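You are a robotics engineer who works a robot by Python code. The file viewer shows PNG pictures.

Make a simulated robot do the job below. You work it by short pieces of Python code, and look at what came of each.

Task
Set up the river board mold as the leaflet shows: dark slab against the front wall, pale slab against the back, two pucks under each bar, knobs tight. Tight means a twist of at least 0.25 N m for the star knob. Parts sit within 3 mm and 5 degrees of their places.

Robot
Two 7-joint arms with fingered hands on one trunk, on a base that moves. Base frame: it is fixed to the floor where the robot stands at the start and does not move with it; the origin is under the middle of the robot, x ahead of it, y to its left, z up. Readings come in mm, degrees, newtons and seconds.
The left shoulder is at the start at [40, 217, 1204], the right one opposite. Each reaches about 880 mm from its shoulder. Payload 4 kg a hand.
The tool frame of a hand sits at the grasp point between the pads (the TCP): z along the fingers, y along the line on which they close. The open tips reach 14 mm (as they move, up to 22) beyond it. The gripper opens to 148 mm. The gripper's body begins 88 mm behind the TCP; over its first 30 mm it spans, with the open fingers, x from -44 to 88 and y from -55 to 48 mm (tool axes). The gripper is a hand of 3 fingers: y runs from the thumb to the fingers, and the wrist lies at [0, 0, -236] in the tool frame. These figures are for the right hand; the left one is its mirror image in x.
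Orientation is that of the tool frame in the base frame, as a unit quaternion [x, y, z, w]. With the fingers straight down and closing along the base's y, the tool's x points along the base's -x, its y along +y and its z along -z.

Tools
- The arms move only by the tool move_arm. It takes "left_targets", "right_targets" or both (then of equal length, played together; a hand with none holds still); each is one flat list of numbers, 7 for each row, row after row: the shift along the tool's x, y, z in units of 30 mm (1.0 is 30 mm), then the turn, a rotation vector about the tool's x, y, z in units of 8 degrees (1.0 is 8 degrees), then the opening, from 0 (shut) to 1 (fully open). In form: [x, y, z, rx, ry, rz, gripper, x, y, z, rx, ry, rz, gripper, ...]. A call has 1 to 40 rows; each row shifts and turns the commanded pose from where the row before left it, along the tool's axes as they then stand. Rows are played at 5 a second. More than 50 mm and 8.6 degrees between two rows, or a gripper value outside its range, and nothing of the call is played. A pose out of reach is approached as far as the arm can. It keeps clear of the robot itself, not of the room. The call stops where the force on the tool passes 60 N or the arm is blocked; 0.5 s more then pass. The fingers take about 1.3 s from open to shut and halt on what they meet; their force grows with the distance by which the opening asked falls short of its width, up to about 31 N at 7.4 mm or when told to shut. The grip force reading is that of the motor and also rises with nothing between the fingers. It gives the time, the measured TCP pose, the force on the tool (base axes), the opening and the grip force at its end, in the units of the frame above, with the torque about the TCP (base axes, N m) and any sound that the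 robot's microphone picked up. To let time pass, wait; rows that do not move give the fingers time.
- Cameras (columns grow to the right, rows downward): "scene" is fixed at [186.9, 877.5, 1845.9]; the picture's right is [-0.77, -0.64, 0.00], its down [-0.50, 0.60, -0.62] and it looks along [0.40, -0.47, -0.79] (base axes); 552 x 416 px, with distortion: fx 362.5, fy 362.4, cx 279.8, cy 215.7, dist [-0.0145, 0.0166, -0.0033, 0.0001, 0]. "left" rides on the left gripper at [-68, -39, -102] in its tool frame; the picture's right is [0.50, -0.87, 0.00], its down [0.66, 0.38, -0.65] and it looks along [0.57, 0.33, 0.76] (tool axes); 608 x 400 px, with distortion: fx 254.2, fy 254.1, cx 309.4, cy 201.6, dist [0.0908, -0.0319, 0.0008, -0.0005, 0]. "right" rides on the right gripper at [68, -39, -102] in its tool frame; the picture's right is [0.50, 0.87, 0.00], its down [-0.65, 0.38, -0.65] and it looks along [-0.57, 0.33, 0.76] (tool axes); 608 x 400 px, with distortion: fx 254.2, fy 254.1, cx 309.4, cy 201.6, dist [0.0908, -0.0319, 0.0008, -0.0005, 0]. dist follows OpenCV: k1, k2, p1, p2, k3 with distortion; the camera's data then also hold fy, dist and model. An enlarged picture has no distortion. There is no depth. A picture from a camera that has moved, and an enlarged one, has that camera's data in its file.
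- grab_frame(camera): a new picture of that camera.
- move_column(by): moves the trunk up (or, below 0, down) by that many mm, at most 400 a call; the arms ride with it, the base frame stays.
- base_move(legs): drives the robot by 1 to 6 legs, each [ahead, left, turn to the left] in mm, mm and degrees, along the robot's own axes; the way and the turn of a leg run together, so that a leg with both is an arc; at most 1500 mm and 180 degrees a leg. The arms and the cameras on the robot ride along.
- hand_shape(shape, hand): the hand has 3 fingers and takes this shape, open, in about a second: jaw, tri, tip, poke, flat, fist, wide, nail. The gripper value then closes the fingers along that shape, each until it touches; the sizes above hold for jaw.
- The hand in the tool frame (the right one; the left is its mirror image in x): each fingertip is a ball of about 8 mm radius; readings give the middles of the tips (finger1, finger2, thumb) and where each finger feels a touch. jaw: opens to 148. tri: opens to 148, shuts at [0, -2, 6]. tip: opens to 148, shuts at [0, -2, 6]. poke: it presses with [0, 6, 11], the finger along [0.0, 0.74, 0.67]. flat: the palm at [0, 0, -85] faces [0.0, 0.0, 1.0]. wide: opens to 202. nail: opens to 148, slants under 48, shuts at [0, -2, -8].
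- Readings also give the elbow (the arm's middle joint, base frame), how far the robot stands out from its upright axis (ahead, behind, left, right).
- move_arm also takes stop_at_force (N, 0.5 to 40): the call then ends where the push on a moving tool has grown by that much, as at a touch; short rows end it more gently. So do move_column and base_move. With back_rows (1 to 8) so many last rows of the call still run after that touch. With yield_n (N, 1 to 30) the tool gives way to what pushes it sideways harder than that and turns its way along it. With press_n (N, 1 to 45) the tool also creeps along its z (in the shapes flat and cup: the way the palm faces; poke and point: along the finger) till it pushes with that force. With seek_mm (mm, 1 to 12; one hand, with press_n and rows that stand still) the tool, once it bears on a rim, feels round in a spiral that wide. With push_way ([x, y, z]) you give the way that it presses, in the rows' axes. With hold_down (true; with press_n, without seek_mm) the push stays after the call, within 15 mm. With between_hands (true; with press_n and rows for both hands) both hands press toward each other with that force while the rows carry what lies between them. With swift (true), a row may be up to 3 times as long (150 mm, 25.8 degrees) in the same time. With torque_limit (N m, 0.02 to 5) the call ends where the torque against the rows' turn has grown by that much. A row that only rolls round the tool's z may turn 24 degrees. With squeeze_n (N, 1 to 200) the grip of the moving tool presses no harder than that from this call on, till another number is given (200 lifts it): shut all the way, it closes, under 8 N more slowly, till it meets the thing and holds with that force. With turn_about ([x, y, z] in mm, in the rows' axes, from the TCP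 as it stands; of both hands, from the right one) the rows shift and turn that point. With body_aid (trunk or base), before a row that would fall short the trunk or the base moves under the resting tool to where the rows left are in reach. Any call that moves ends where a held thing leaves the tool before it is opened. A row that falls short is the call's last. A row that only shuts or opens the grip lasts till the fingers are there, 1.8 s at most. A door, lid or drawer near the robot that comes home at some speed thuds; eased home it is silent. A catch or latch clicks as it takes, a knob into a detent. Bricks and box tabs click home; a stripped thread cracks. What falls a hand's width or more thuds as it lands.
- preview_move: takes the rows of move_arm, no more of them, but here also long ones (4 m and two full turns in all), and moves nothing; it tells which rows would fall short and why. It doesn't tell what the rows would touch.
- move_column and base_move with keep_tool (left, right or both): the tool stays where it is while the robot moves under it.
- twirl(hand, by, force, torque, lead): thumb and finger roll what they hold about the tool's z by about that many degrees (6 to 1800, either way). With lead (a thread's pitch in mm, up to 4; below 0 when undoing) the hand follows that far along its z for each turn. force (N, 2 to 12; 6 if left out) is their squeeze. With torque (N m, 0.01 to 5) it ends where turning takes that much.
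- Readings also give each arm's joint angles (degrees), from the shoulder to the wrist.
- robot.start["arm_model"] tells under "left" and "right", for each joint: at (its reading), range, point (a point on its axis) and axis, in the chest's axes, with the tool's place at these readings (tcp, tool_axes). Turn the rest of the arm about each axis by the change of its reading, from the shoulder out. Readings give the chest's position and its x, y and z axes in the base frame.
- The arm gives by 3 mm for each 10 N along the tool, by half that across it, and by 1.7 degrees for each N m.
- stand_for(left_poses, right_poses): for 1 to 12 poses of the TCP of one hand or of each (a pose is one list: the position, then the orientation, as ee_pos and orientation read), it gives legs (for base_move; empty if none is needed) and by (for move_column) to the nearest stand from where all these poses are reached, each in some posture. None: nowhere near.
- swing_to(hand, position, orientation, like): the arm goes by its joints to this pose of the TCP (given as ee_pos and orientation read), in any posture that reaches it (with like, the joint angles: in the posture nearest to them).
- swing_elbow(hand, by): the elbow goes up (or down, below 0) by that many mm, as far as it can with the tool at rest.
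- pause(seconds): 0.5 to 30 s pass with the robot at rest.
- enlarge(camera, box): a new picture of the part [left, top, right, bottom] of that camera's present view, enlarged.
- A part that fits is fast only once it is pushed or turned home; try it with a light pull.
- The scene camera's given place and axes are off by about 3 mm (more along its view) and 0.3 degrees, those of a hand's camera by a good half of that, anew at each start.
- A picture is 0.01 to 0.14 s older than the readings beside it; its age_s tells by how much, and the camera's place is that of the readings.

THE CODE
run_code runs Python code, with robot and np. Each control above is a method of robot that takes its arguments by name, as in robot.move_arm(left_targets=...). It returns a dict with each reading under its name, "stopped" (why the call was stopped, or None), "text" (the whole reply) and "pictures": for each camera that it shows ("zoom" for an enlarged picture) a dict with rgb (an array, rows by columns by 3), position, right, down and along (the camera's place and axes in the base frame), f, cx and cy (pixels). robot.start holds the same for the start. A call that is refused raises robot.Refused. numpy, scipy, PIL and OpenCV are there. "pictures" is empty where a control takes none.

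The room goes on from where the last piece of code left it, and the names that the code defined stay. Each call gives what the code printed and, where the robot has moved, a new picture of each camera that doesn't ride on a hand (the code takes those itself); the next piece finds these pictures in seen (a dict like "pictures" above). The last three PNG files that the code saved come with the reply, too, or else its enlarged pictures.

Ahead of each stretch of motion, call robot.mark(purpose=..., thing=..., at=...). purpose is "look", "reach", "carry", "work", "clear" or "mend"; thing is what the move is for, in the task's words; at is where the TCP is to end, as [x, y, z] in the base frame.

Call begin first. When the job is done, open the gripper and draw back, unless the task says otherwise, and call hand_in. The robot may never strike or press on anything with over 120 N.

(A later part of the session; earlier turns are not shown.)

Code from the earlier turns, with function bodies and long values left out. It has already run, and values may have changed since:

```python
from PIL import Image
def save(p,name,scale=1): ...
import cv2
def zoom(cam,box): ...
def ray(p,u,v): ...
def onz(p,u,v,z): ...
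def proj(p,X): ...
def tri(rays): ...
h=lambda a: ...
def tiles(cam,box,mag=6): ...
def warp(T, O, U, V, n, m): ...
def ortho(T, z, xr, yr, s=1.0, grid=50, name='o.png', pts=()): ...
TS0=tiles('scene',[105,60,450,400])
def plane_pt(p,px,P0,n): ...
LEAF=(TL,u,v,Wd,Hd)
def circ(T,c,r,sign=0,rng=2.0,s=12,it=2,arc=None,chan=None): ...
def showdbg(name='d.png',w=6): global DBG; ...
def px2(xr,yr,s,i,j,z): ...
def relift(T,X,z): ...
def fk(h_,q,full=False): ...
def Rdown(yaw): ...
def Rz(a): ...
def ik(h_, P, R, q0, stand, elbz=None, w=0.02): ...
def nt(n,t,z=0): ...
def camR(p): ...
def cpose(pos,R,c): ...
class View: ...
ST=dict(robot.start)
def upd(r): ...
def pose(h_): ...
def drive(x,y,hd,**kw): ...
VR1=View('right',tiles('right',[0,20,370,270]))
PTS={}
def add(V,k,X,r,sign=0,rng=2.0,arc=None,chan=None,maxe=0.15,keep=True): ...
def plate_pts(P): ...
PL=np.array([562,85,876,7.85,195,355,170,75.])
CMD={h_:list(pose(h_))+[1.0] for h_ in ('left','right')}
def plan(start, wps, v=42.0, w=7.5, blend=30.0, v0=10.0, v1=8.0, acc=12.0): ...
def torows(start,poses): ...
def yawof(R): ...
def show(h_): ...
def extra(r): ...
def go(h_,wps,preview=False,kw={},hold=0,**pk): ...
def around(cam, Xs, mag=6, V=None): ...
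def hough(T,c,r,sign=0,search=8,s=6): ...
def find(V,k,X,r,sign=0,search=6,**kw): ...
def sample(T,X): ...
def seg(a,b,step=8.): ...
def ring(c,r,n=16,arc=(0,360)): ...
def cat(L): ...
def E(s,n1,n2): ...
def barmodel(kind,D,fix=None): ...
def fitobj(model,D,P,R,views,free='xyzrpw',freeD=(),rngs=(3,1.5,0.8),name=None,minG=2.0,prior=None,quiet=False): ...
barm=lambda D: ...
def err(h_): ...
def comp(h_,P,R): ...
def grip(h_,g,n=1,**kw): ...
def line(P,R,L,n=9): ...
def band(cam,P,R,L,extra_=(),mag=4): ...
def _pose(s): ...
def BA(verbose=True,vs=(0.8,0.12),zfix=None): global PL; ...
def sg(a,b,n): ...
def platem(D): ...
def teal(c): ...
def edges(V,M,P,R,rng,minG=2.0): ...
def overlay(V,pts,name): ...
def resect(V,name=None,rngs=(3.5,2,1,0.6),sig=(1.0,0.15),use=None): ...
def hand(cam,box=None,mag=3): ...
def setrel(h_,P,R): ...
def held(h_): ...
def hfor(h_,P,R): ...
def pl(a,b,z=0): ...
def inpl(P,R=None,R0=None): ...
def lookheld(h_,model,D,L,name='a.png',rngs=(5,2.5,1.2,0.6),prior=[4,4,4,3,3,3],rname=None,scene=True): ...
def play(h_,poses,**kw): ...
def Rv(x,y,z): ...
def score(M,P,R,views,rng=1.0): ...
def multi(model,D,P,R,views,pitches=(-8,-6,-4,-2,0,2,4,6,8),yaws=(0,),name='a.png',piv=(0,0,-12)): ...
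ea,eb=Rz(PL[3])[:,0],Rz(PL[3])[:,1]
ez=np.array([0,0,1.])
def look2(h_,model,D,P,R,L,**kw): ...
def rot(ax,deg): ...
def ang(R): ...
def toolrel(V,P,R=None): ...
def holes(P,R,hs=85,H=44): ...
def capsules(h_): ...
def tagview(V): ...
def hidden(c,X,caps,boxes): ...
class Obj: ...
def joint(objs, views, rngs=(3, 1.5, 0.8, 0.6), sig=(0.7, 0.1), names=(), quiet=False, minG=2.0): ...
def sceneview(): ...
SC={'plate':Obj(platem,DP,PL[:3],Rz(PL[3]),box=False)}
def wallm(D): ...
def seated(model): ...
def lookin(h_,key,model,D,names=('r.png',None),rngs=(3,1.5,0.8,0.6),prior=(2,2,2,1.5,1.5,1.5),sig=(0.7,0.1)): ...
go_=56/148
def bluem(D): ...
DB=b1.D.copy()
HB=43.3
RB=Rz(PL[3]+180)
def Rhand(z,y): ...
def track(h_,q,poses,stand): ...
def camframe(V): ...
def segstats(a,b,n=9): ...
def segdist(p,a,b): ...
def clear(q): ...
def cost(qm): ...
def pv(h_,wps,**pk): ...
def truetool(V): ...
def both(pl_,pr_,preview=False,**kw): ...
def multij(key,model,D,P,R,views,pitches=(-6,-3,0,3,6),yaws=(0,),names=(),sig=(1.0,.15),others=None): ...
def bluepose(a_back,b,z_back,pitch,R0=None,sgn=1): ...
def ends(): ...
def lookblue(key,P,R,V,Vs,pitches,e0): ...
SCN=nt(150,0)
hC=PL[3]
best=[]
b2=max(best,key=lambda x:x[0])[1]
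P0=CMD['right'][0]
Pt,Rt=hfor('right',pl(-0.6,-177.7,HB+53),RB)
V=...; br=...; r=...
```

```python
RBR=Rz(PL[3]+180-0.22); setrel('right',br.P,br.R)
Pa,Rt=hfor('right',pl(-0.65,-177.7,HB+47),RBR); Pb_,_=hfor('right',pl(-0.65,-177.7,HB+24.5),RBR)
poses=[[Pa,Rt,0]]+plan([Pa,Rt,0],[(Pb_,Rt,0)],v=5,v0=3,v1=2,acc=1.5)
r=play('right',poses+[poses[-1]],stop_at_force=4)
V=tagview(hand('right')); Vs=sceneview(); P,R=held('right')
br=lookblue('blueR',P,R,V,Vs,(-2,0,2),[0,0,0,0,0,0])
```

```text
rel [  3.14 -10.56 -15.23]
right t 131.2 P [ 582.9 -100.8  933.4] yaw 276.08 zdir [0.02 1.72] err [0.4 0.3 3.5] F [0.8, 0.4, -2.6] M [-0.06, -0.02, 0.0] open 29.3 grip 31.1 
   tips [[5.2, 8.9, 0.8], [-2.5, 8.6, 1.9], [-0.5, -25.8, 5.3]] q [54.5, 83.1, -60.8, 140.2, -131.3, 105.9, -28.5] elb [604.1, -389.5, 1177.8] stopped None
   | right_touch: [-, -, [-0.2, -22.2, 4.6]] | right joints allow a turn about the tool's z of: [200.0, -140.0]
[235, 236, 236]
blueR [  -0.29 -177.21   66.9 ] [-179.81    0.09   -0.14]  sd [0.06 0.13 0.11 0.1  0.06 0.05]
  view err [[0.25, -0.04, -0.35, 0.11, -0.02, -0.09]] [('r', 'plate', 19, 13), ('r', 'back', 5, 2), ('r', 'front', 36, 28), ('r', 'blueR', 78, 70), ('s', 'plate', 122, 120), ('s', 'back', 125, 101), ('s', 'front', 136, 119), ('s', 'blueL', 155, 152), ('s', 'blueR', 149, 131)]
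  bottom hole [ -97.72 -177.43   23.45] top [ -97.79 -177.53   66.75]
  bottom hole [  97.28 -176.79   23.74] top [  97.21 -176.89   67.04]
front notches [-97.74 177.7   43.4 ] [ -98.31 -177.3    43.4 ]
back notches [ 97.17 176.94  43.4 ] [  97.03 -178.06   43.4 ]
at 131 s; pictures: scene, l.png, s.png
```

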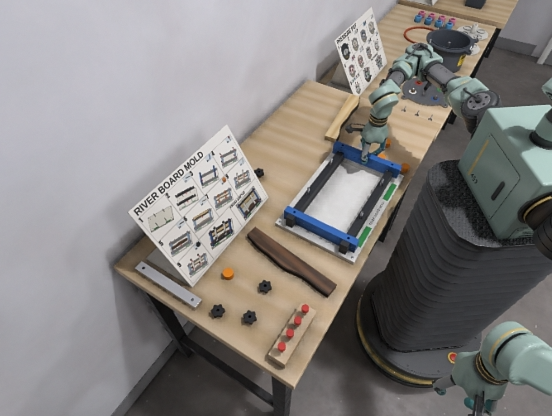

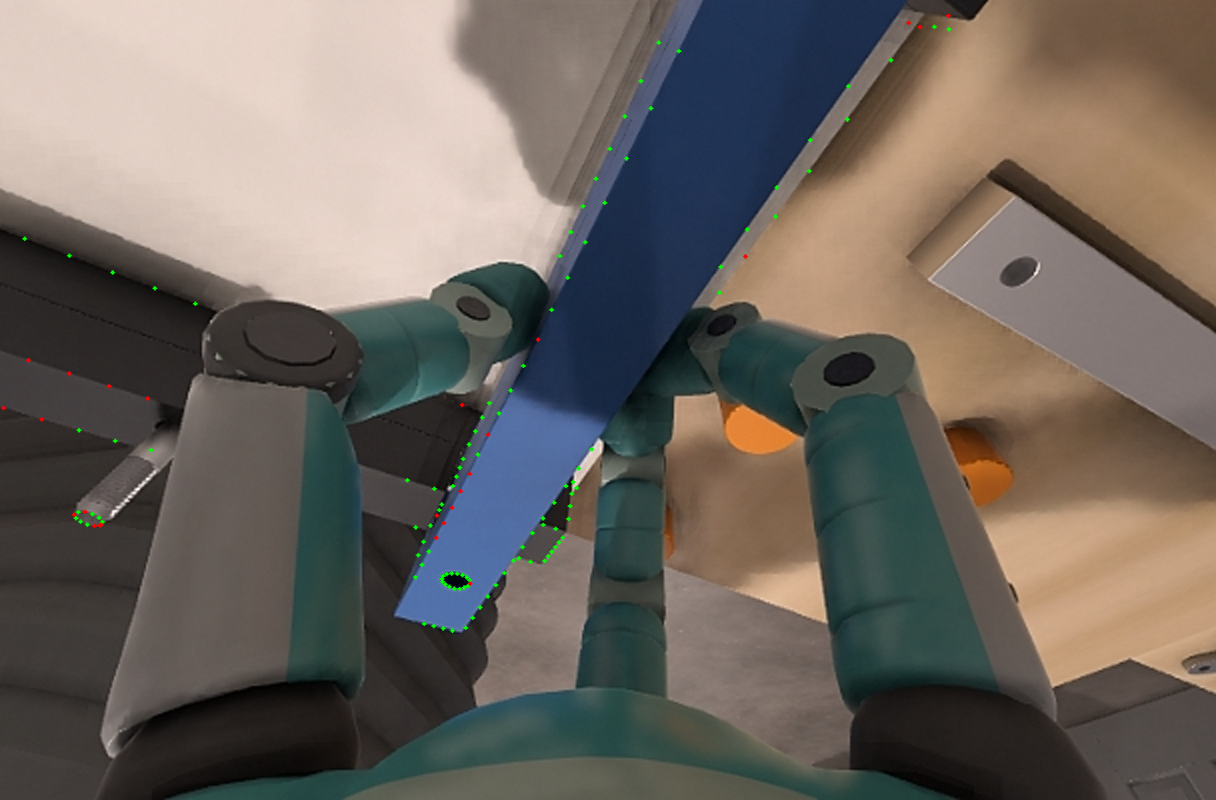

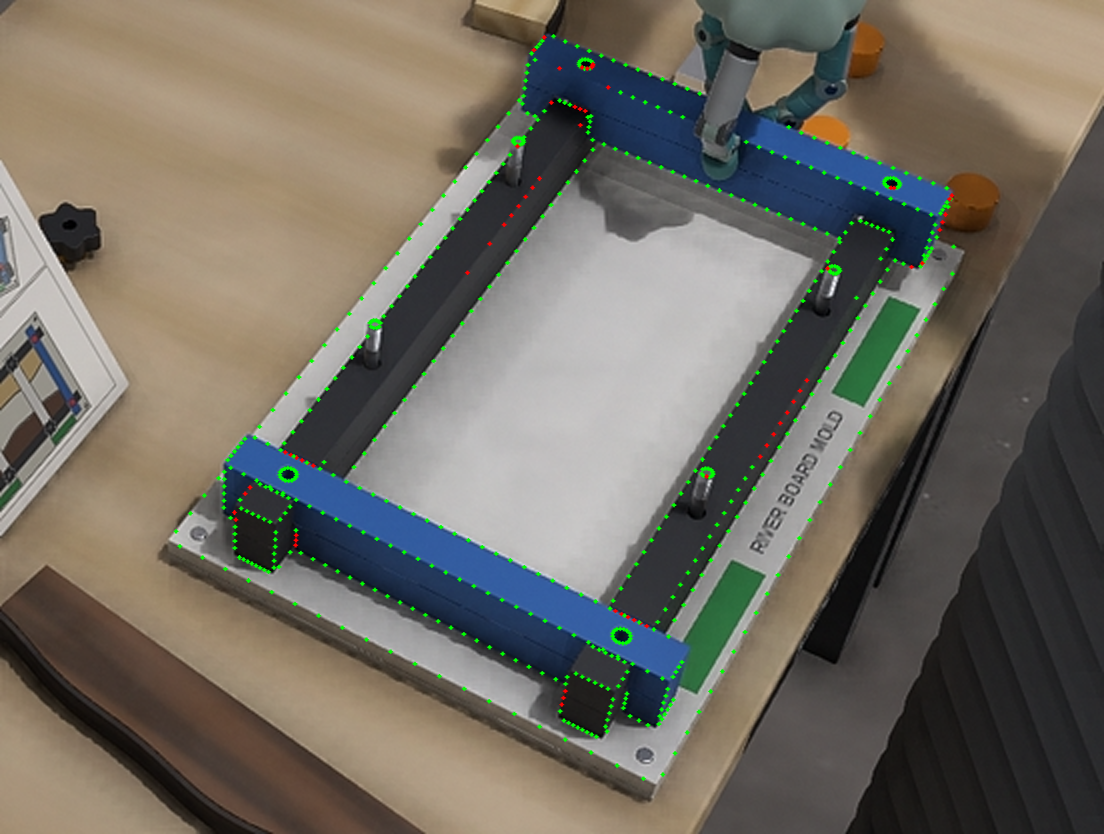

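```python
setrel('right',br.P,br.R)
Pa,Rt=hfor('right',pl(-0.65,-177.7,HB+23.5),RBR); Pb_,_=hfor('right',pl(-0.55,-177.7,HB-2.5),RBR)
poses=[[Pa,Rt,0]]*2+plan([Pa,Rt,0],[(Pb_,Rt,0)],v=4,v0=1.5,v1=2,acc=0.7)
r=play('right',poses,stop_at_force=5); print(Pb_)
V=tagview(hand('right')); Vs=sceneview(); P,R=held('right')
br=lookblue('blueR',P-2.5*ez*bool(r['stopped']),R,V,Vs,(-4,-2,0,2,4),[0,0,0,0,0,0])
```

```text
rel [  3.48 -11.03 -14.31]
right t 132.6 P [ 582.2 -101.4  931.9] yaw 275.5 zdir [0.04 1.49] err [-0.2 -0.1  2. ] F [-0.1, -0.7, -3.1] M [0.0, -0.01, 0.02] open 29.3 grip 31.2 
   tips [[5.2, 8.9, 0.8], [-2.5, 8.6, 1.9], [-0.5, -25.8, 5.3]] q [54.2, 83.2, -60.8, 140.3, -131.4, 105.7, -27.9] elb [602.7, -388.5, 1178.7] stopped stopped in row 5 (right hand): the force on the tool changed by as much as was asked; the commanded pose now lies on the row's line, as far along as the tool got
   | right_touch: [-, -, [0.2, -23.0, 5.3]] | right joints allow a turn about the tool's z of: [200.0, -140.0] | stopped in row 5 (right hand): the force on the tool changed by as much as was asked; the commanded pose now lies on the row's line, as far along as the tool got
[ 582.19443935 -101.68374367  903.81245662]
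[228, 226, 227, 228, 225]
blueR [  -0.53 -178.19   65.51] [179.65   0.12  -0.1 ]  sd [0.06 0.12 0.11 0.1  0.06 0.05]
  view err [[0.02, -0.61, -0.78, 0.1, 0.01, -0.09]] [('r', 'plate', 19, 14), ('r', 'back', 3, 1), ('r', 'front', 35, 25), ('r', 'blueR', 81, 75), ('s', 'plate', 122, 121), ('s', 'back', 124, 106), ('s', 'front', 137, 120), ('s', 'blueL', 155, 150), ('s', 'blueR', 150, 138)]
  bottom hole [ -97.93 -177.52   22.  ] top [ -98.03 -177.59   65.3 ]
  bottom hole [  97.06 -178.72   22.42] top [  96.97 -178.79   65.72]
front notches [-97.74 177.7   43.4 ] [ -98.31 -177.3    43.4 ]
back notches [ 97.17 176.94  43.4 ] [  97.03 -178.06   43.4 ]
at 133 s; pictures: scene, l.png, s.png
```

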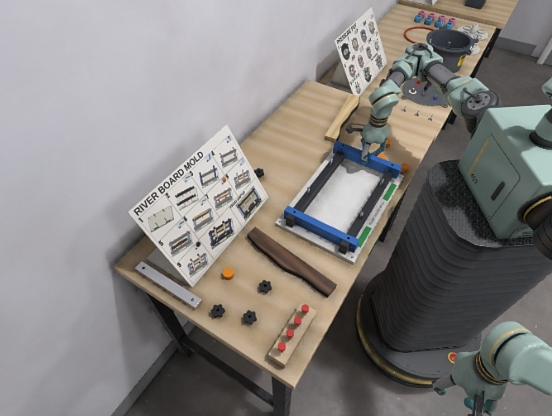

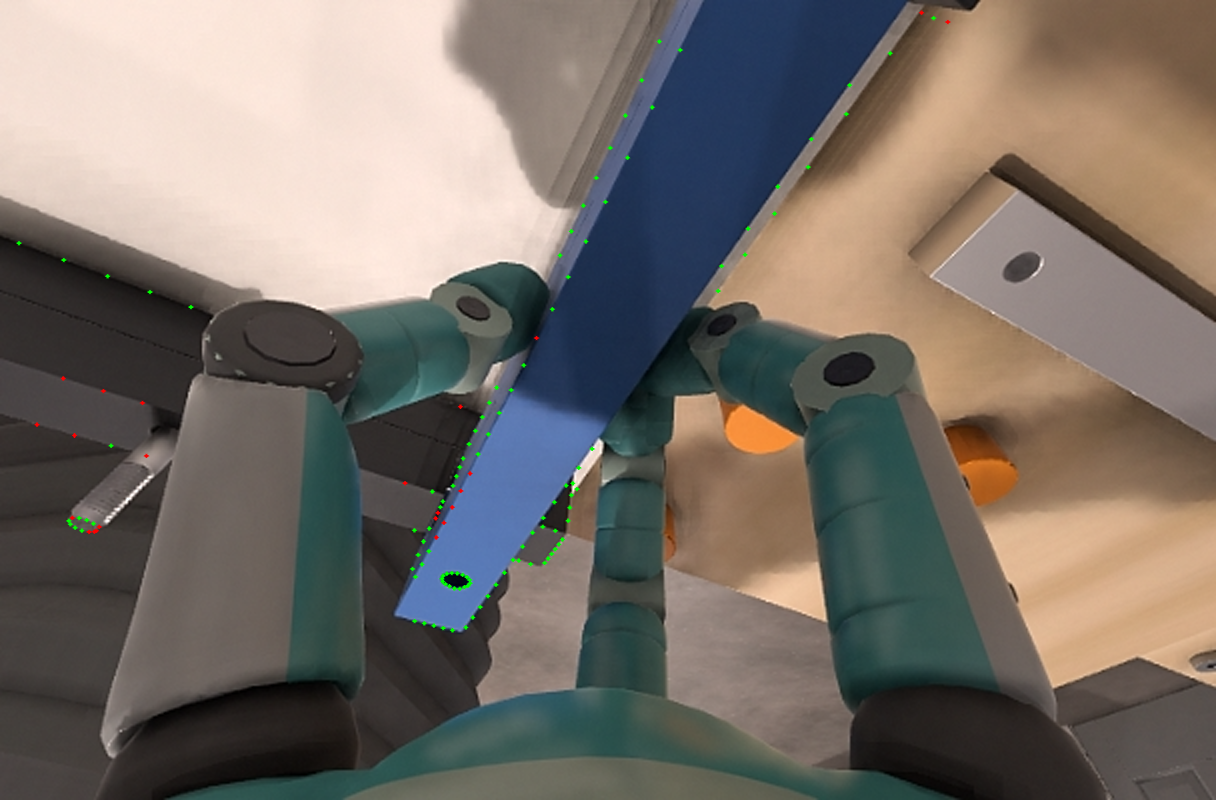

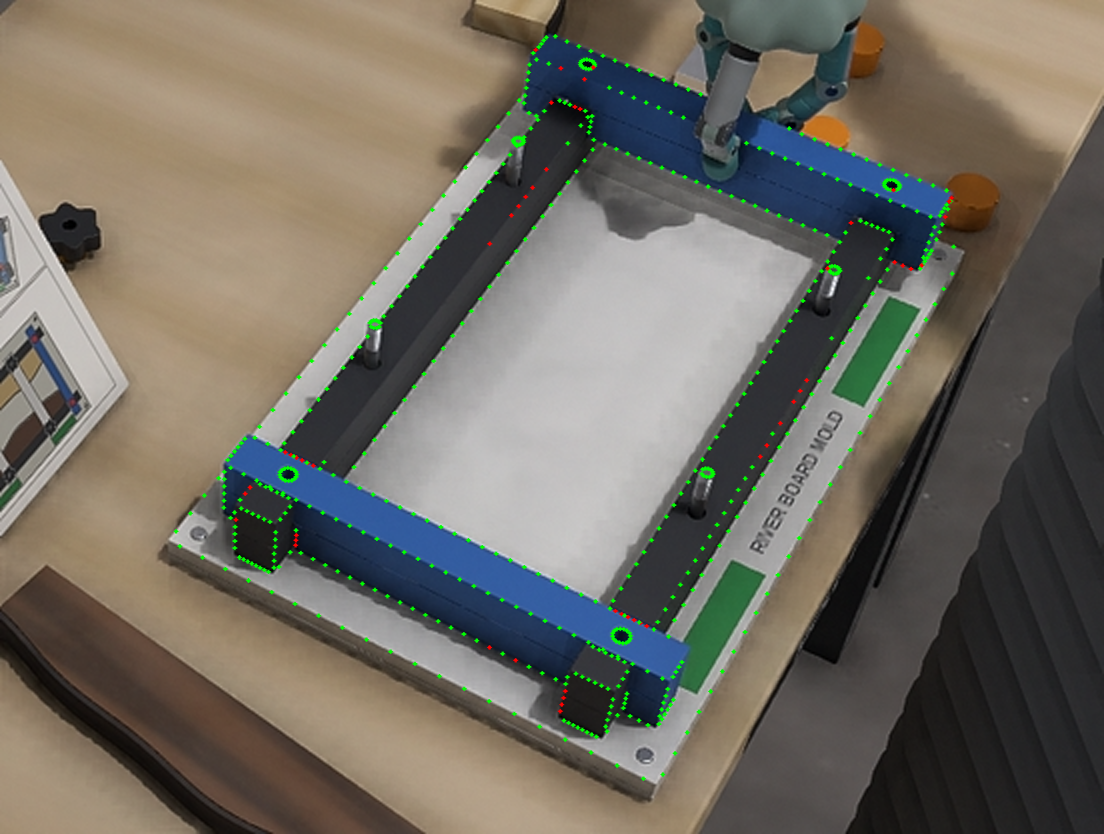

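```python
save(zoom('right',[195,210,300,290]),'a.png',2)
save(zoom('scene',[368,158,398,182]),'b.png',2)
save(zoom('scene',[325,138,355,162]),'c.png',2)
```

```text
at 133 s; pictures: a.png, b.png, c.png
```

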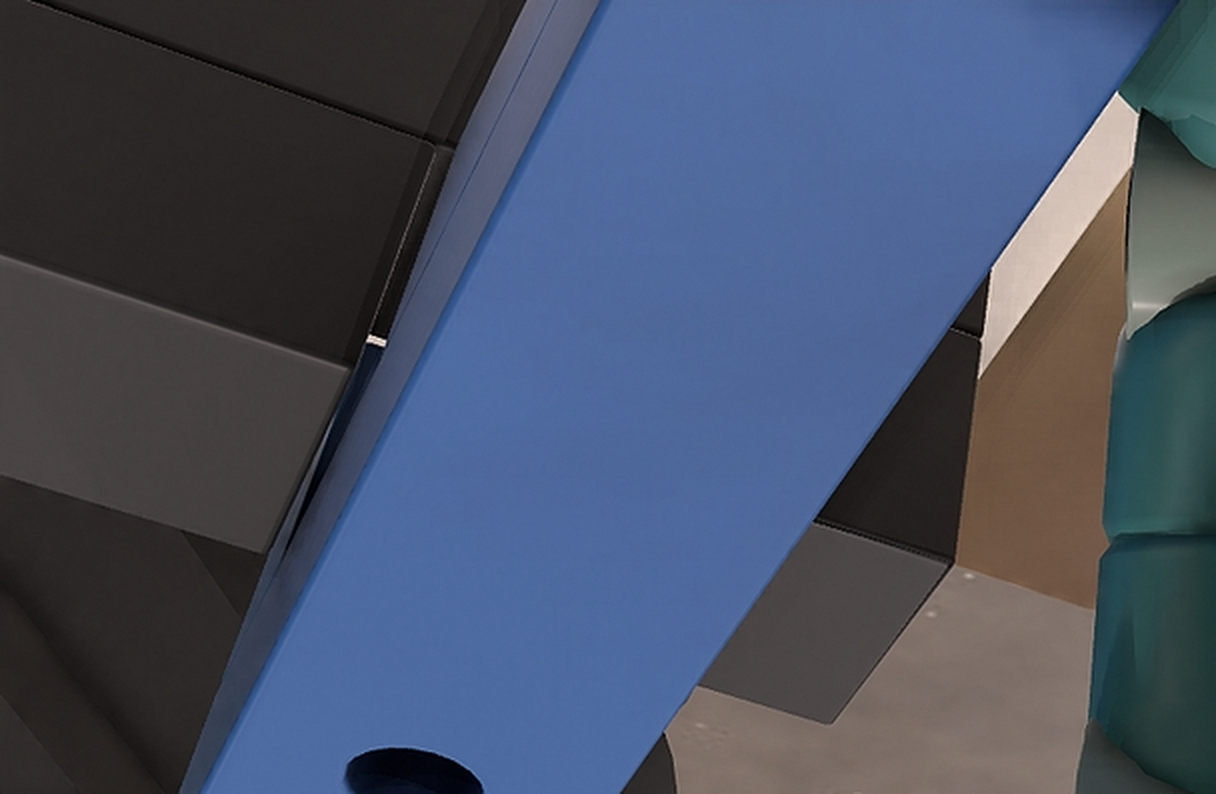

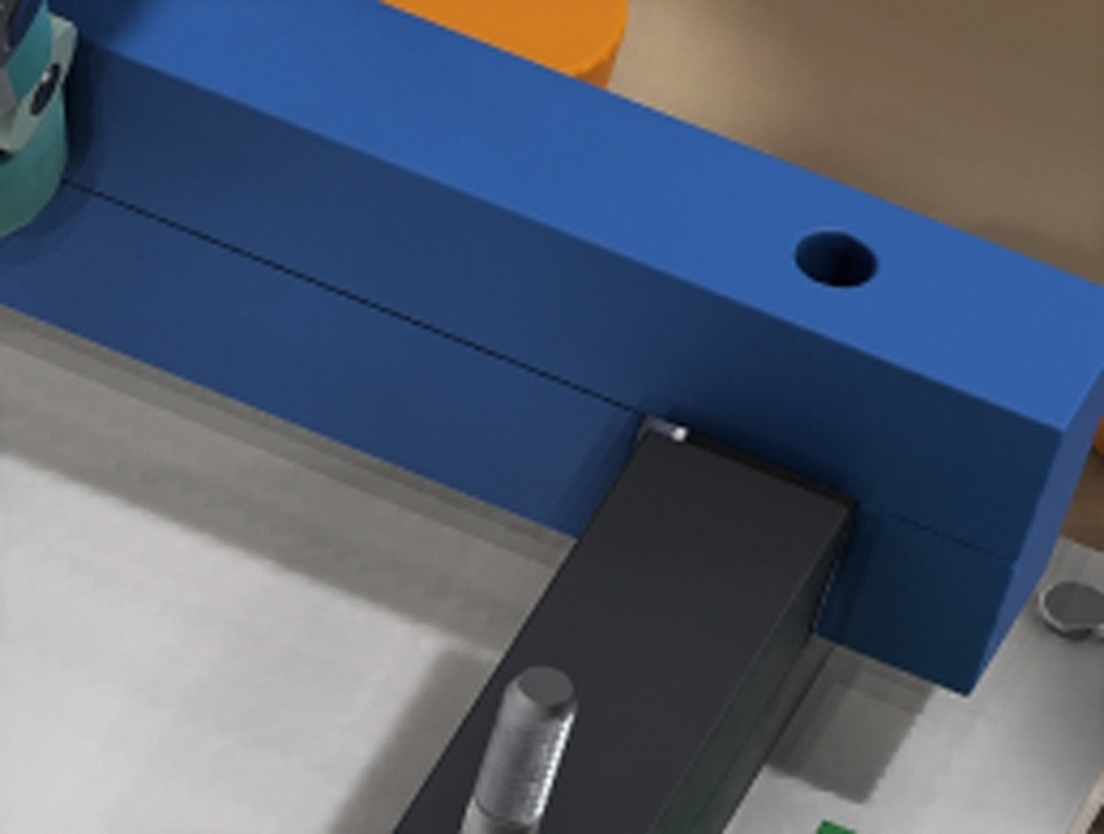

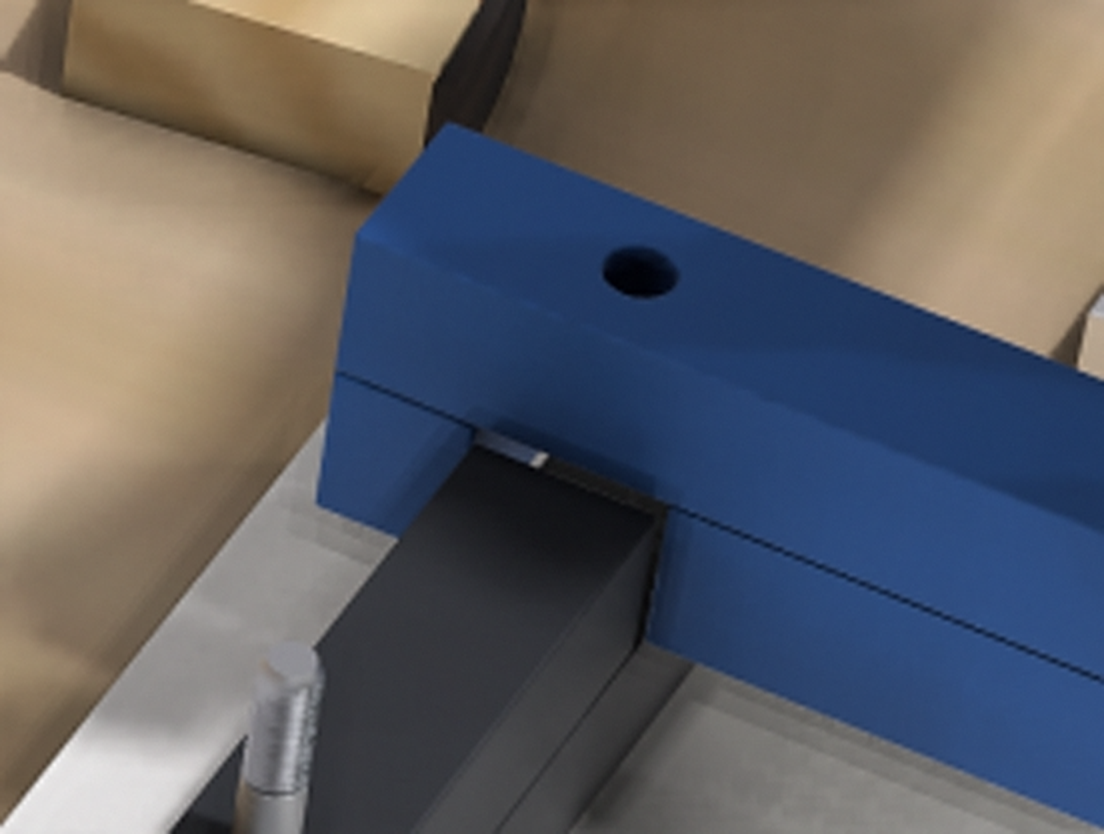

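```python
Pc,Rc=CMD['right'][:2]
Pa=Pc+1.1*eb+0.3*ez-0.1*ea; Ra=Rz(0.15)@Rc; Pb_=np.r_[Pa[:2],903.5]
poses=[[Pa,Ra,0]]*2+plan([Pa,Ra,0],[(Pb_,Ra,0)],v=4,v0=1.5,v1=2,acc=0.7)
r=play('right',poses,stop_at_force=6); print(Pb_)
V=tagview(hand('right')); Vs=sceneview(); P,R=held('right')
br=lookblue('blueR',P-2.5*ez*bool(r['stopped']),R,V,Vs,(-4,-2,0,2,4),[0,0,0,0,0,0])
```

```text
right t 135.8 P [ 583.6 -100.8  910.1] yaw 275.5 zdir [0.04 1.61] err [ 1.5 -0.6  0. ] F [-0.8, 0.8, -3.0] M [-0.03, 0.01, 0.04] open 29.2 grip 31.2 
   tips [[5.2, 8.9, 0.8], [-2.5, 8.6, 1.9], [-0.5, -25.8, 5.3]] q [51.1, 82.7, -62.5, 139.4, -133.7, 101.9, -26.3] elb [602.9, -386.2, 1171.8] stopped stopped in row 12 (right hand): the force on the tool changed by as much as was asked; the commanded pose now lies on the row's line, as far along as the tool got
   | right_touch: [-, -, [0.1, -22.2, 4.6]] | right joints allow a turn about the tool's z of: [200.0, -140.0] | stopped in row 12 (right hand): the force on the tool changed by as much as was asked; the commanded pose now lies on the row's line, as far along as the tool got
[ 582.12913237 -100.2116105   903.5       ]
[219, 219, 219, 219, 219]
blueR [   0.2  -177.83   43.75] [179.85   0.01  -0.08]  sd [0.06 0.1  0.1  0.09 0.06 0.05]
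  view err [[0.53, 0.67, 0.13, 0.05, -0.09, -0.13]] [('r', 'plate', 15, 14), ('r', 'back', 5, 3), ('r', 'front', 36, 24), ('r', 'blueR', 79, 73), ('s', 'plate', 122, 121), ('s', 'back', 138, 92), ('s', 'front', 145, 101), ('s', 'blueL', 156, 152), ('s', 'blueR', 143, 135)]
  bottom hole [ -97.3  -177.52    0.44] top [ -97.3  -177.57   43.74]
  bottom hole [  97.7  -178.03    0.46] top [  97.69 -178.08   43.76]
front notches [-97.74 177.7   43.4 ] [ -98.31 -177.3    43.4 ]
back notches [ 97.17 176.94  43.4 ] [  97.03 -178.06   43.4 ]
at 136 s; pictures: scene, l.png, s.png
```

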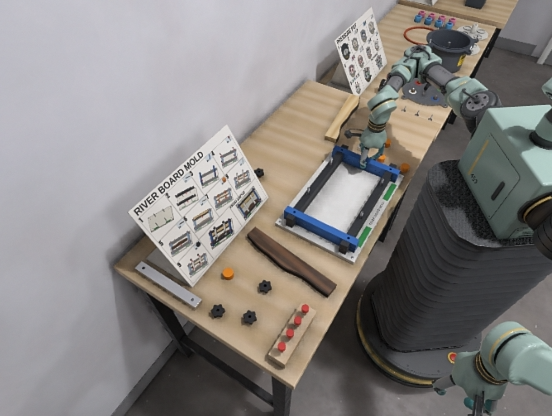

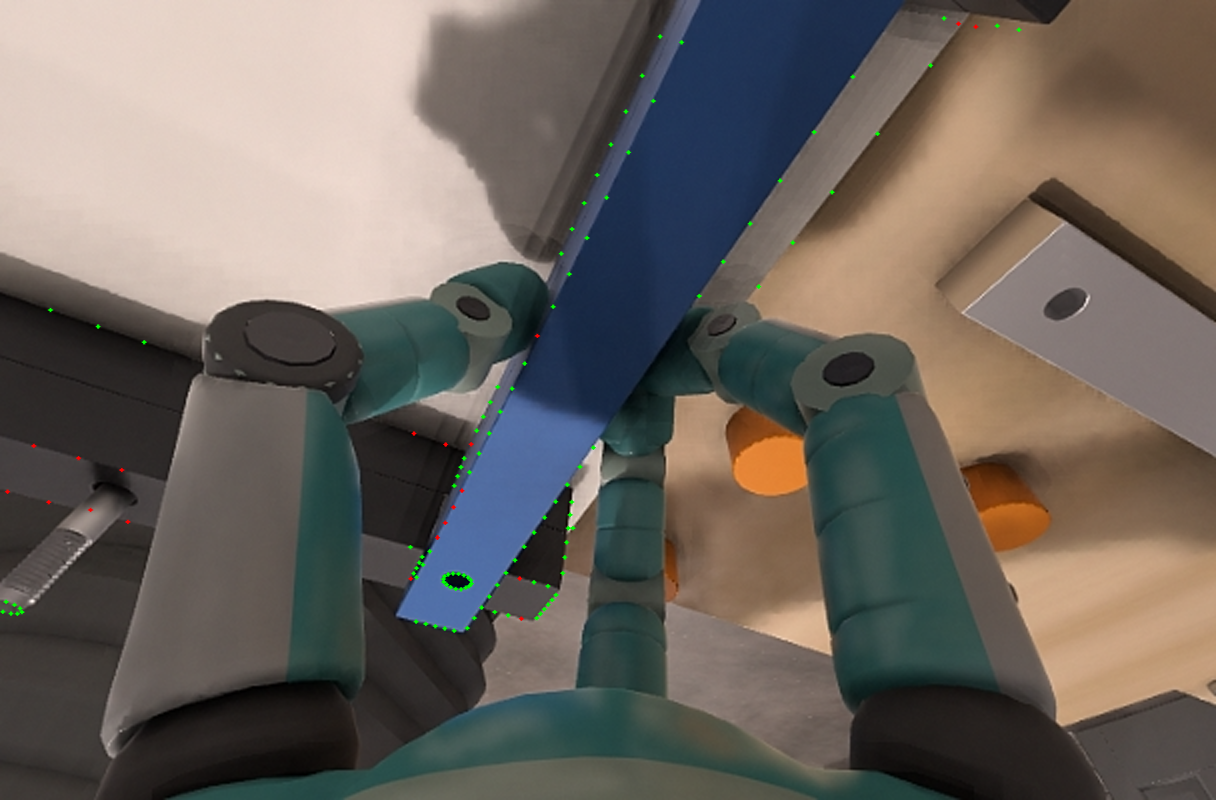

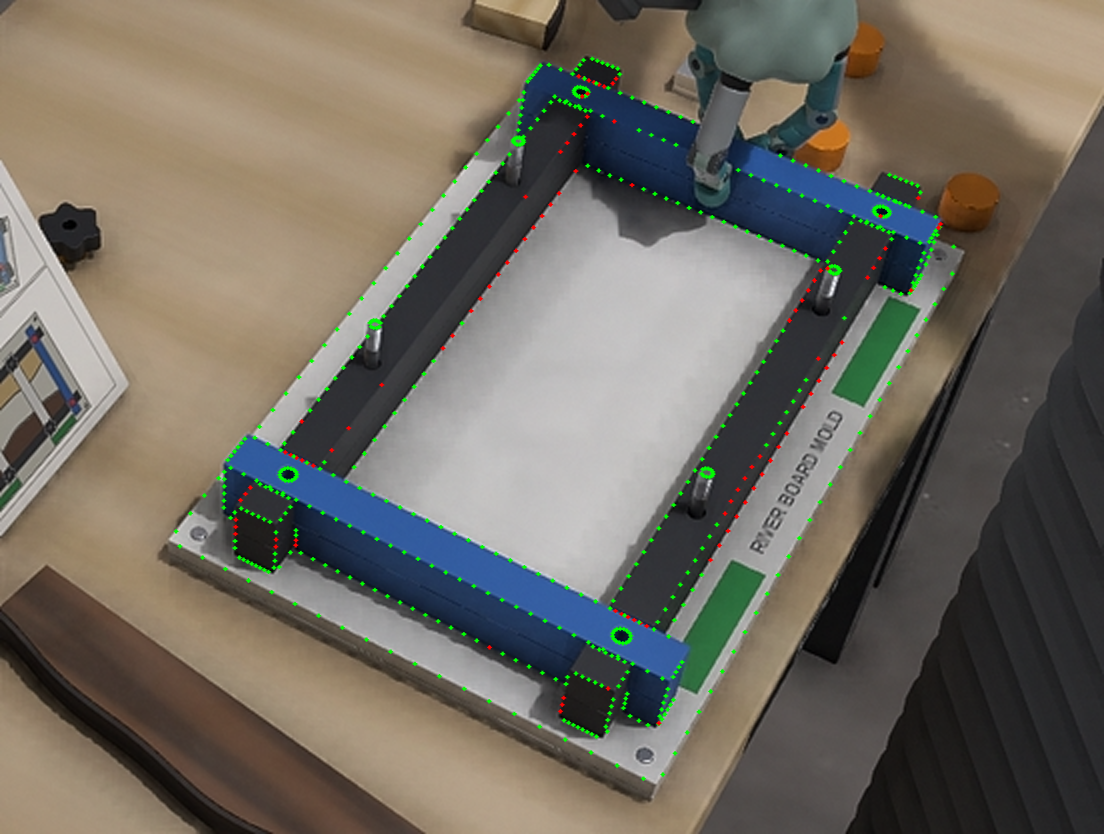

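```python
SC['blueR']=Obj(bluem,DB,br.P,Rz(ang(br.R)),'',prior=[1,1,1,1,1,.5])
CMD['right'][0][2]-=2.5; P0=CMD['right'][0]
robot.mark(purpose='clear',thing='second blue end wall',at=(P0+[0,0,115]).tolist())
grip('right',go_)
go('right',[(P0+[0,0,115],Rdown(270),go_)],v=30,v0=6,v1=8)
robot.mark(purpose='reach',thing='pin',at=[396.9,520.9,932.])
b0=list(ST['robot x, y, heading'])
def rebase(b0):
    b1=ST['robot x, y, heading']; dR=Rz(b1[2]-b0[2])
    for h_ in CMD: CMD[h_]=[np.array([b1[0],b1[1],0])+dR@(CMD[h_][0]-np.array([b0[0],b0[1],0])),dR@CMD[h_][1],CMD[h_][2]]
r=drive(SCN[0],SCN[1],hC); rebase(b0); print(ST['robot x, y, heading']); show('left'); show('right'); extra(r)
VL=tagview(hand('left')); save(VL.full,'l.png',2)
```

```text
right t 137.3 P [ 583.2 -100.4  910. ] yaw 275.5 zdir [0.04 1.61] err [ 1.1 -0.2  2.4] F [-0.4, 0.1, -0.4] M [0.0, -0.03, 0.01] open 57.3 grip 0.1 
   tips [[31.5, 18.2, 6.1], [-31.0, 18.1, 6.6], [0.0, -36.2, 6.1]] q [51.0, 82.6, -62.5, 139.4, -133.8, 102.0, -26.2] elb [603.1, -390.4, 1169.5] stopped None
   | left_mean force: [-0.42, -0.02, 0.06] | right_mean force: [0.25, -0.38, 0.11] | right joints allow a turn about the tool's z of: [200.0, -140.0]
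right t 140.0 P [ 582.2 -100.2 1024.4] yaw 269.2 zdir [0.   0.34] err [0.1 0.  1.8] F [0.6, -0.6, -0.7] M [-0.02, 0.02, 0.01] open 57.3 grip 0.0 
   tips [[31.5, 18.2, 6.1], [-31.0, 18.1, 6.6], [0.0, -36.2, 6.1]] q [68.9, 80.4, -52.6, 139.5, -126.2, 129.3, -31.7] elb [614.0, -376.4, 1193.7] stopped None
   | right joints allow a turn about the tool's z of: [220.0, -140.0]
leg [58.  56.8] -37.0
[147.6, 21.7, 8.8]
left t 142.3 P [ 388.9  522.7 1027. ] yaw 188.6 zdir [ 0.17 -0.15] err [ 0.3 -3.  -3. ] F [0.2, -0.4, 0.2] M [0.01, 0.0, 0.03] open 45.8 grip 0.0 
   tips [[-25.6, 14.6, 4.5], [25.5, 15.1, 6.3], [0.4, -30.3, 6.6]] q [96.0, 90.9, -84.0, 122.8, -126.7, 124.0, -10.9] elb [125.9, 607.4, 1210.2] stopped None
right t 142.3 P [ 491.2 -287.5 1025.1] yaw 232.8 zdir [0.18 0.18] err [-0.5 -1.2  2.5] F [-0.4, 0.3, 0.4] M [-0.03, 0.02, -0.04] open 57.3 grip 0.0 
   tips [[31.5, 18.2, 6.1], [-31.0, 18.1, 6.6], [0.0, -36.2, 6.1]] q [68.8, 80.5, -52.6, 139.4, -126.2, 129.3, -31.8] elb [359.4, -525.7, 1192.6] stopped None
at 142 s; pictures: scene, l.png
```

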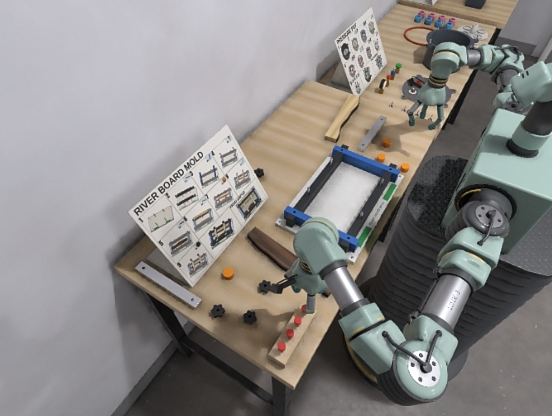

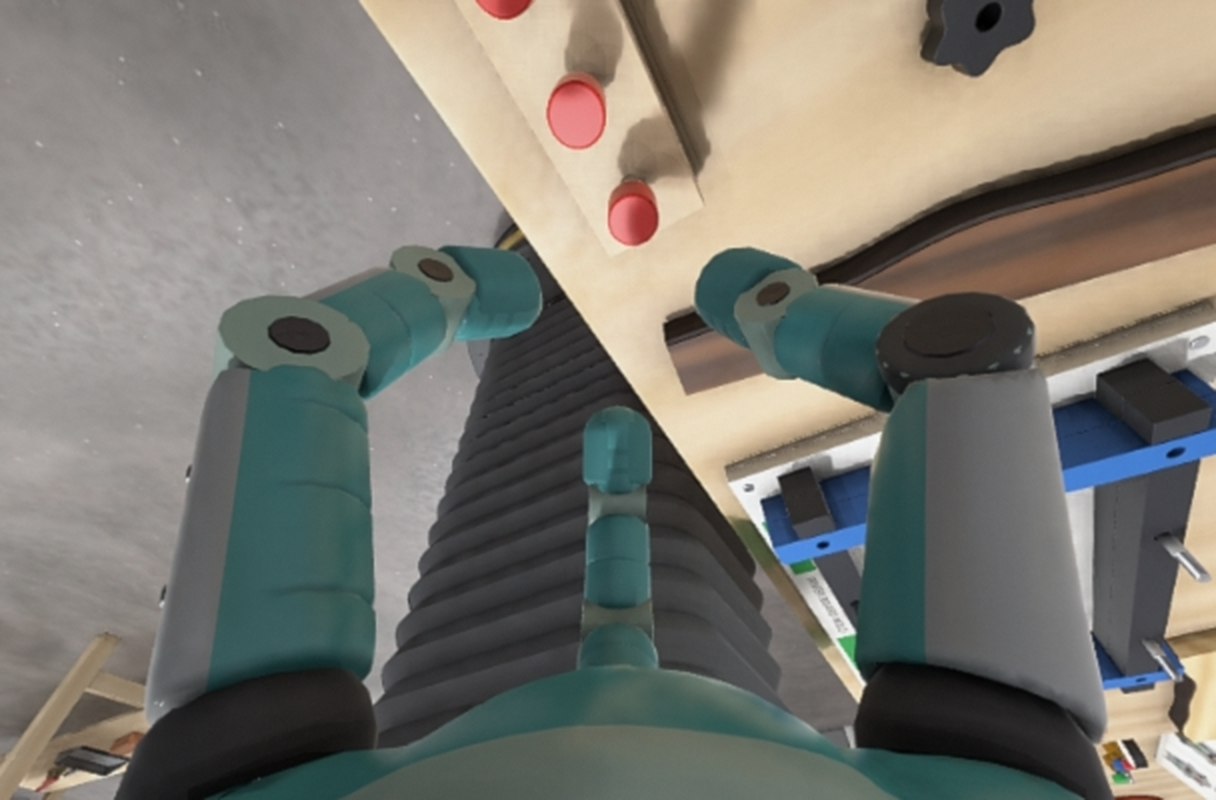

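```python
Vs=sceneview()
for k in SC:
    if k!='plate': SC[k].free='xyw'; SC[k].P[2]=PL[2]+43.4
VL.err=np.array([1,3.,-1.5,0,0,0])
joint(SC,[VL,Vs],sig=(2,.2),rngs=(4,2,1,.6),names=('l.png',)); ends()
for k in('blueL','blueR'): holes(SC[k].P,SC[k].R,97.5,HB)
for k in SC: SC[k].free=''
print('left true-cmd',truetool(VL)[0]-CMD['left'][0],'true-read',truetool(VL)[0]-pose('left')[0])
def sidepic(V,P,s=10,w=30,z0=15,z1=-70):
    c=V.T[0]['position']; d=(P-c)*[1,1,0]; d/=np.linalg.norm(d); u_=np.cross(d,ez)
    im=warp(V.T,P-u_*w+ez*z0,u_/s,-ez/s,int(2*w*s),int((z0-z1)*s))
    for z in range(z0//10*10,z1,-10): cv2.line(im,(0,int((z0-z)*s)),(40,int((z0-z)*s)),(255,255,0),1); cv2.putText(im,str(z),(2,int((z0-z)*s)-2),0,.4,(255,255,0))
    for x in(-10,-4,0,4,10): cv2.line(im,(int((w+x)*s),0),(int((w+x)*s),30),(255,255,0),1)
    return im
Image.fromarray(np.hstack([sidepic(VR1,PTS['p1']),sidepic(VR1,PTS['k2'])])).save('a.png')
TL,u,v,Wd,Hd=LEAF; s=14
Image.fromarray(np.hstack([warp(TS0,TL+u*385+v*28,u/s,v/s,int(30*s),int(22*s)),warp(TS0,TL+u*78+v*204,u/s,v/s,int(30*s),int(22*s))])).save('b.png')
```

```text
back [97.24 -0.52 43.4 ] [90.12  0.    0.  ]  sd [0.08 0.05 0.02]
front [-97.72  -0.23  43.4 ] [90.01  0.    0.  ]  sd [0.2  0.04 0.02]
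blueL [ -0.88 176.79  43.4 ] [-0.12  0.    0.  ]  sd [0.07 0.14 0.08]
blueR [   0.17 -177.83   43.4 ] [179.79   0.     0.  ]  sd [0.05 0.05 0.04]
  view err [[0.91, 1.95, -3.11, -0.25, -0.02, 0.02]] [('l', 'plate', 47, 37), ('l', 'back', 150, 141), ('l', 'front', 21, 17), ('l', 'blueL', 61, 61), ('l', 'blueR', 22, 20), ('s', 'plate', 100, 97), ('s', 'back', 122, 92), ('s', 'front', 102, 92), ('s', 'blueL', 39, 39), ('s', 'blueR', 159, 155)]
front notches [-97.75 177.27  43.4 ] [ -97.69 -177.73   43.4 ]
back notches [ 96.88 176.98  43.4 ] [  97.6  -178.02   43.4 ]
  bottom hole [ 96.62 176.58   0.1 ] top [ 96.62 176.58  43.4 ]
  bottom hole [-98.38 177.     0.1 ] top [-98.38 177.    43.4 ]
  bottom hole [ -97.33 -177.47    0.1 ] top [ -97.33 -177.47   43.4 ]
  bottom hole [  97.66 -178.19    0.1 ] top [  97.66 -178.19   43.4 ]
left true-cmd [ 2.73951276 -4.34308712 -0.9623755 ] true-read [ 2.47088803 -1.38602183  2.0376245 ]
at 142 s; pictures: l.png, a.png, b.png
```

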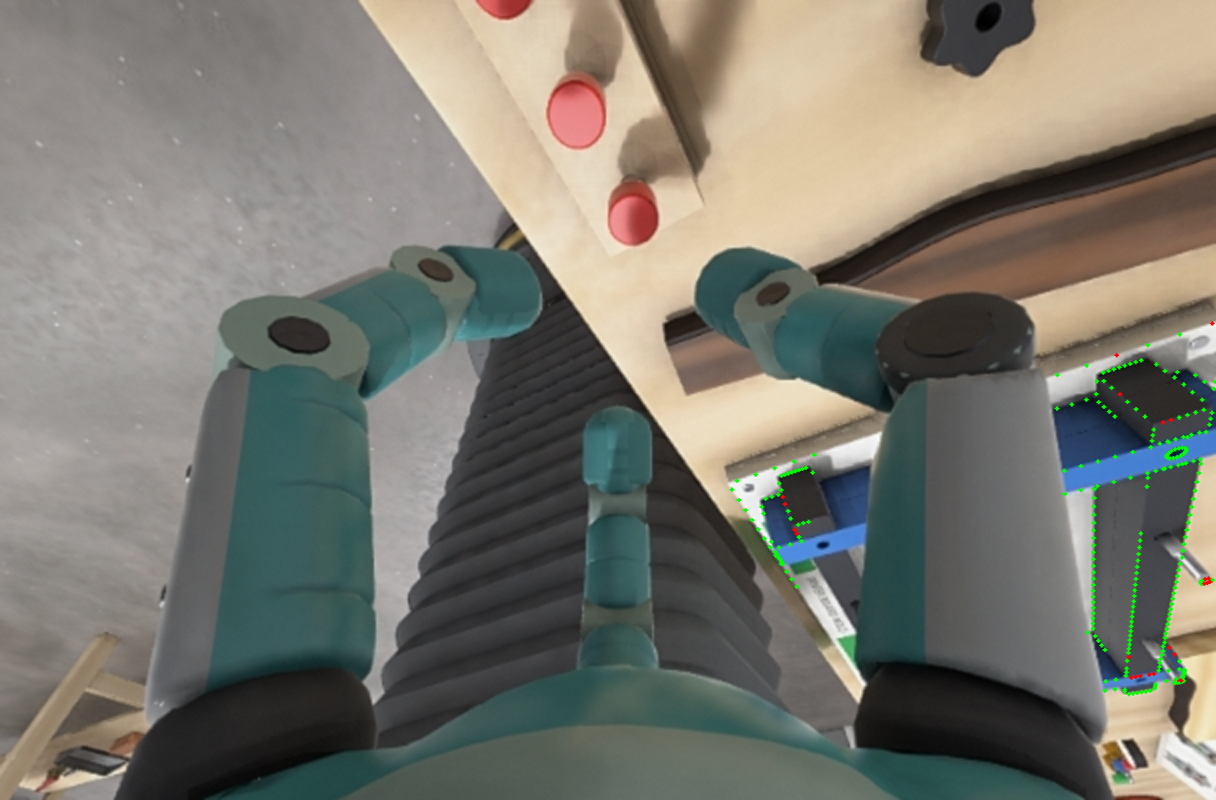

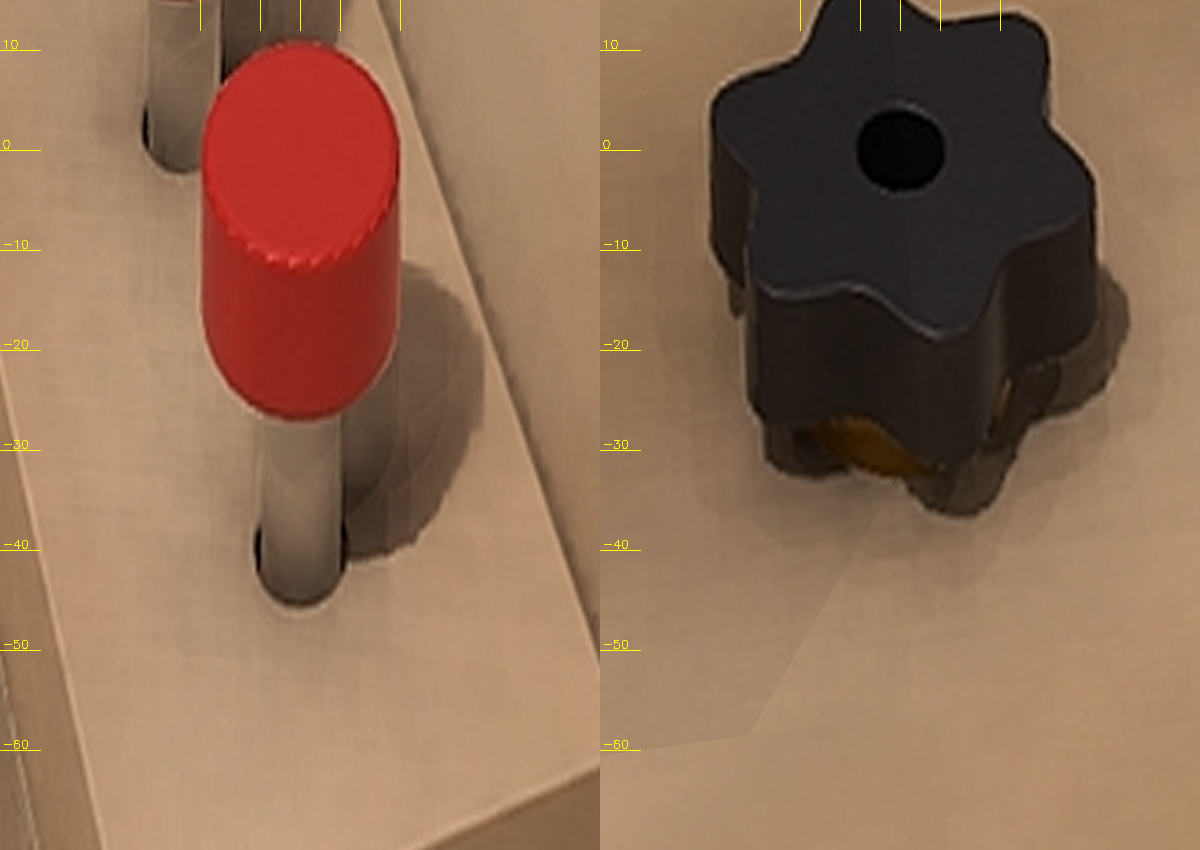

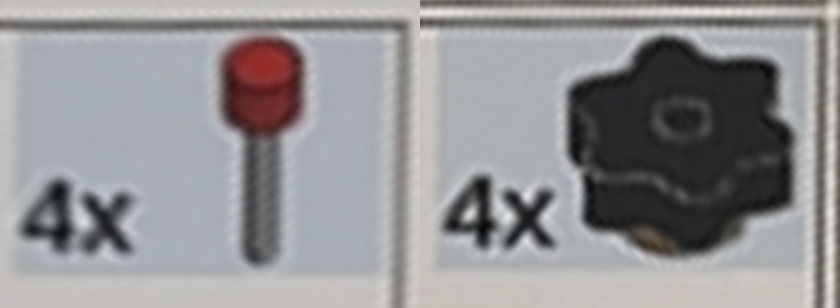

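```python
import inspect
a=robot.grab_frame(camera='scene')['pictures']['scene']; b=robot.grab_frame(camera='left')['pictures']['left']
save(a,'s.png',2); save(b,'l.png',2)
Image.fromarray(sidepic(VL,np.array(PTS['p1']))).save('p.png')
print(PTS); print(VL.err)
show('left')
```

```text
{'k1': array([542.28546363, 521.23012864, 881.43536198]), 'k2': array([512.11375504, 620.26341413, 881.41200091]), 'k3': array([594.11311423, 664.5739994 , 881.33959849]), 'pL': array([658.26715434, 560.1446569 , 880.65044272]), 'r2N': array([674.99557486, 688.4653042 , 877.16409424]), 'p1': array([396.93766363, 520.88506665, 935.52130751]), 'p2': array([391.40948227, 560.37391401, 935.4303061 ]), 'p3': array([385.91981856, 599.91075558, 935.5171746 ]), 'p4': array([380.2556584 , 639.69274852, 935.31770812]), 'hFL': array([439.24670454, 247.59024904, 877.61667277]), 'tBL': array([645.22849124, 183.03777438, 953.89987038]), 'w1L': array([740.49420668, 166.41958671, 903.60616494]), 'b1L': array([793.21356411, 178.4572379 , 903.47109056]), 'tFL': array([452.07091285, 155.99412871, 953.89987038]), 'hFR': array([ 488.46946273, -103.98027851,  877.61667277]), 'tFR': array([475.64525442, -12.38415819, 953.89987038]), 'hBL': array([632.40428293, 274.6338947 , 877.61667277]), 'hBR': array([681.62704112, -76.93663285, 877.61667277]), 'tBR': array([668.80283281,  14.65948748, 953.89987038]), 'w1R': array([770.44839909,   0.33311442, 902.        ]), 'b1R': array([824.44949774, -12.6465919 , 902.        ]), 'k4': array([873.25263116, 181.5520279 , 881.66938288]), 'w2L': array([ 900.65790615, -124.52996493,  903.5       ]), 'w2R': array([ 924.84655758, -292.75086568,  903.5       ]), 'x': array([800.75612161, 107.6147241 , 903.5       ]), 'y': array([820.29897574, -88.16705408, 903.5       ])}
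[ 0.91271703  1.94925109 -3.10869299 -0.25068619 -0.01819401  0.02064272]
left t 142.3 P [ 388.9  522.7 1027. ] yaw 188.6 zdir [ 0.17 -0.15] err [ 0.3 -3.  -3. ] F [0.2, -0.4, 0.2] M [0.01, 0.0, 0.03] open 45.8 grip 0.0 
   tips [[-25.6, 14.6, 4.5], [25.5, 15.1, 6.3], [0.4, -30.3, 6.6]] q [96.0, 90.9, -84.0, 122.8, -126.7, 124.0, -10.9] elb [125.9, 607.4, 1210.2] stopped None
at 142 s; pictures: s.png, l.png, p.png
```

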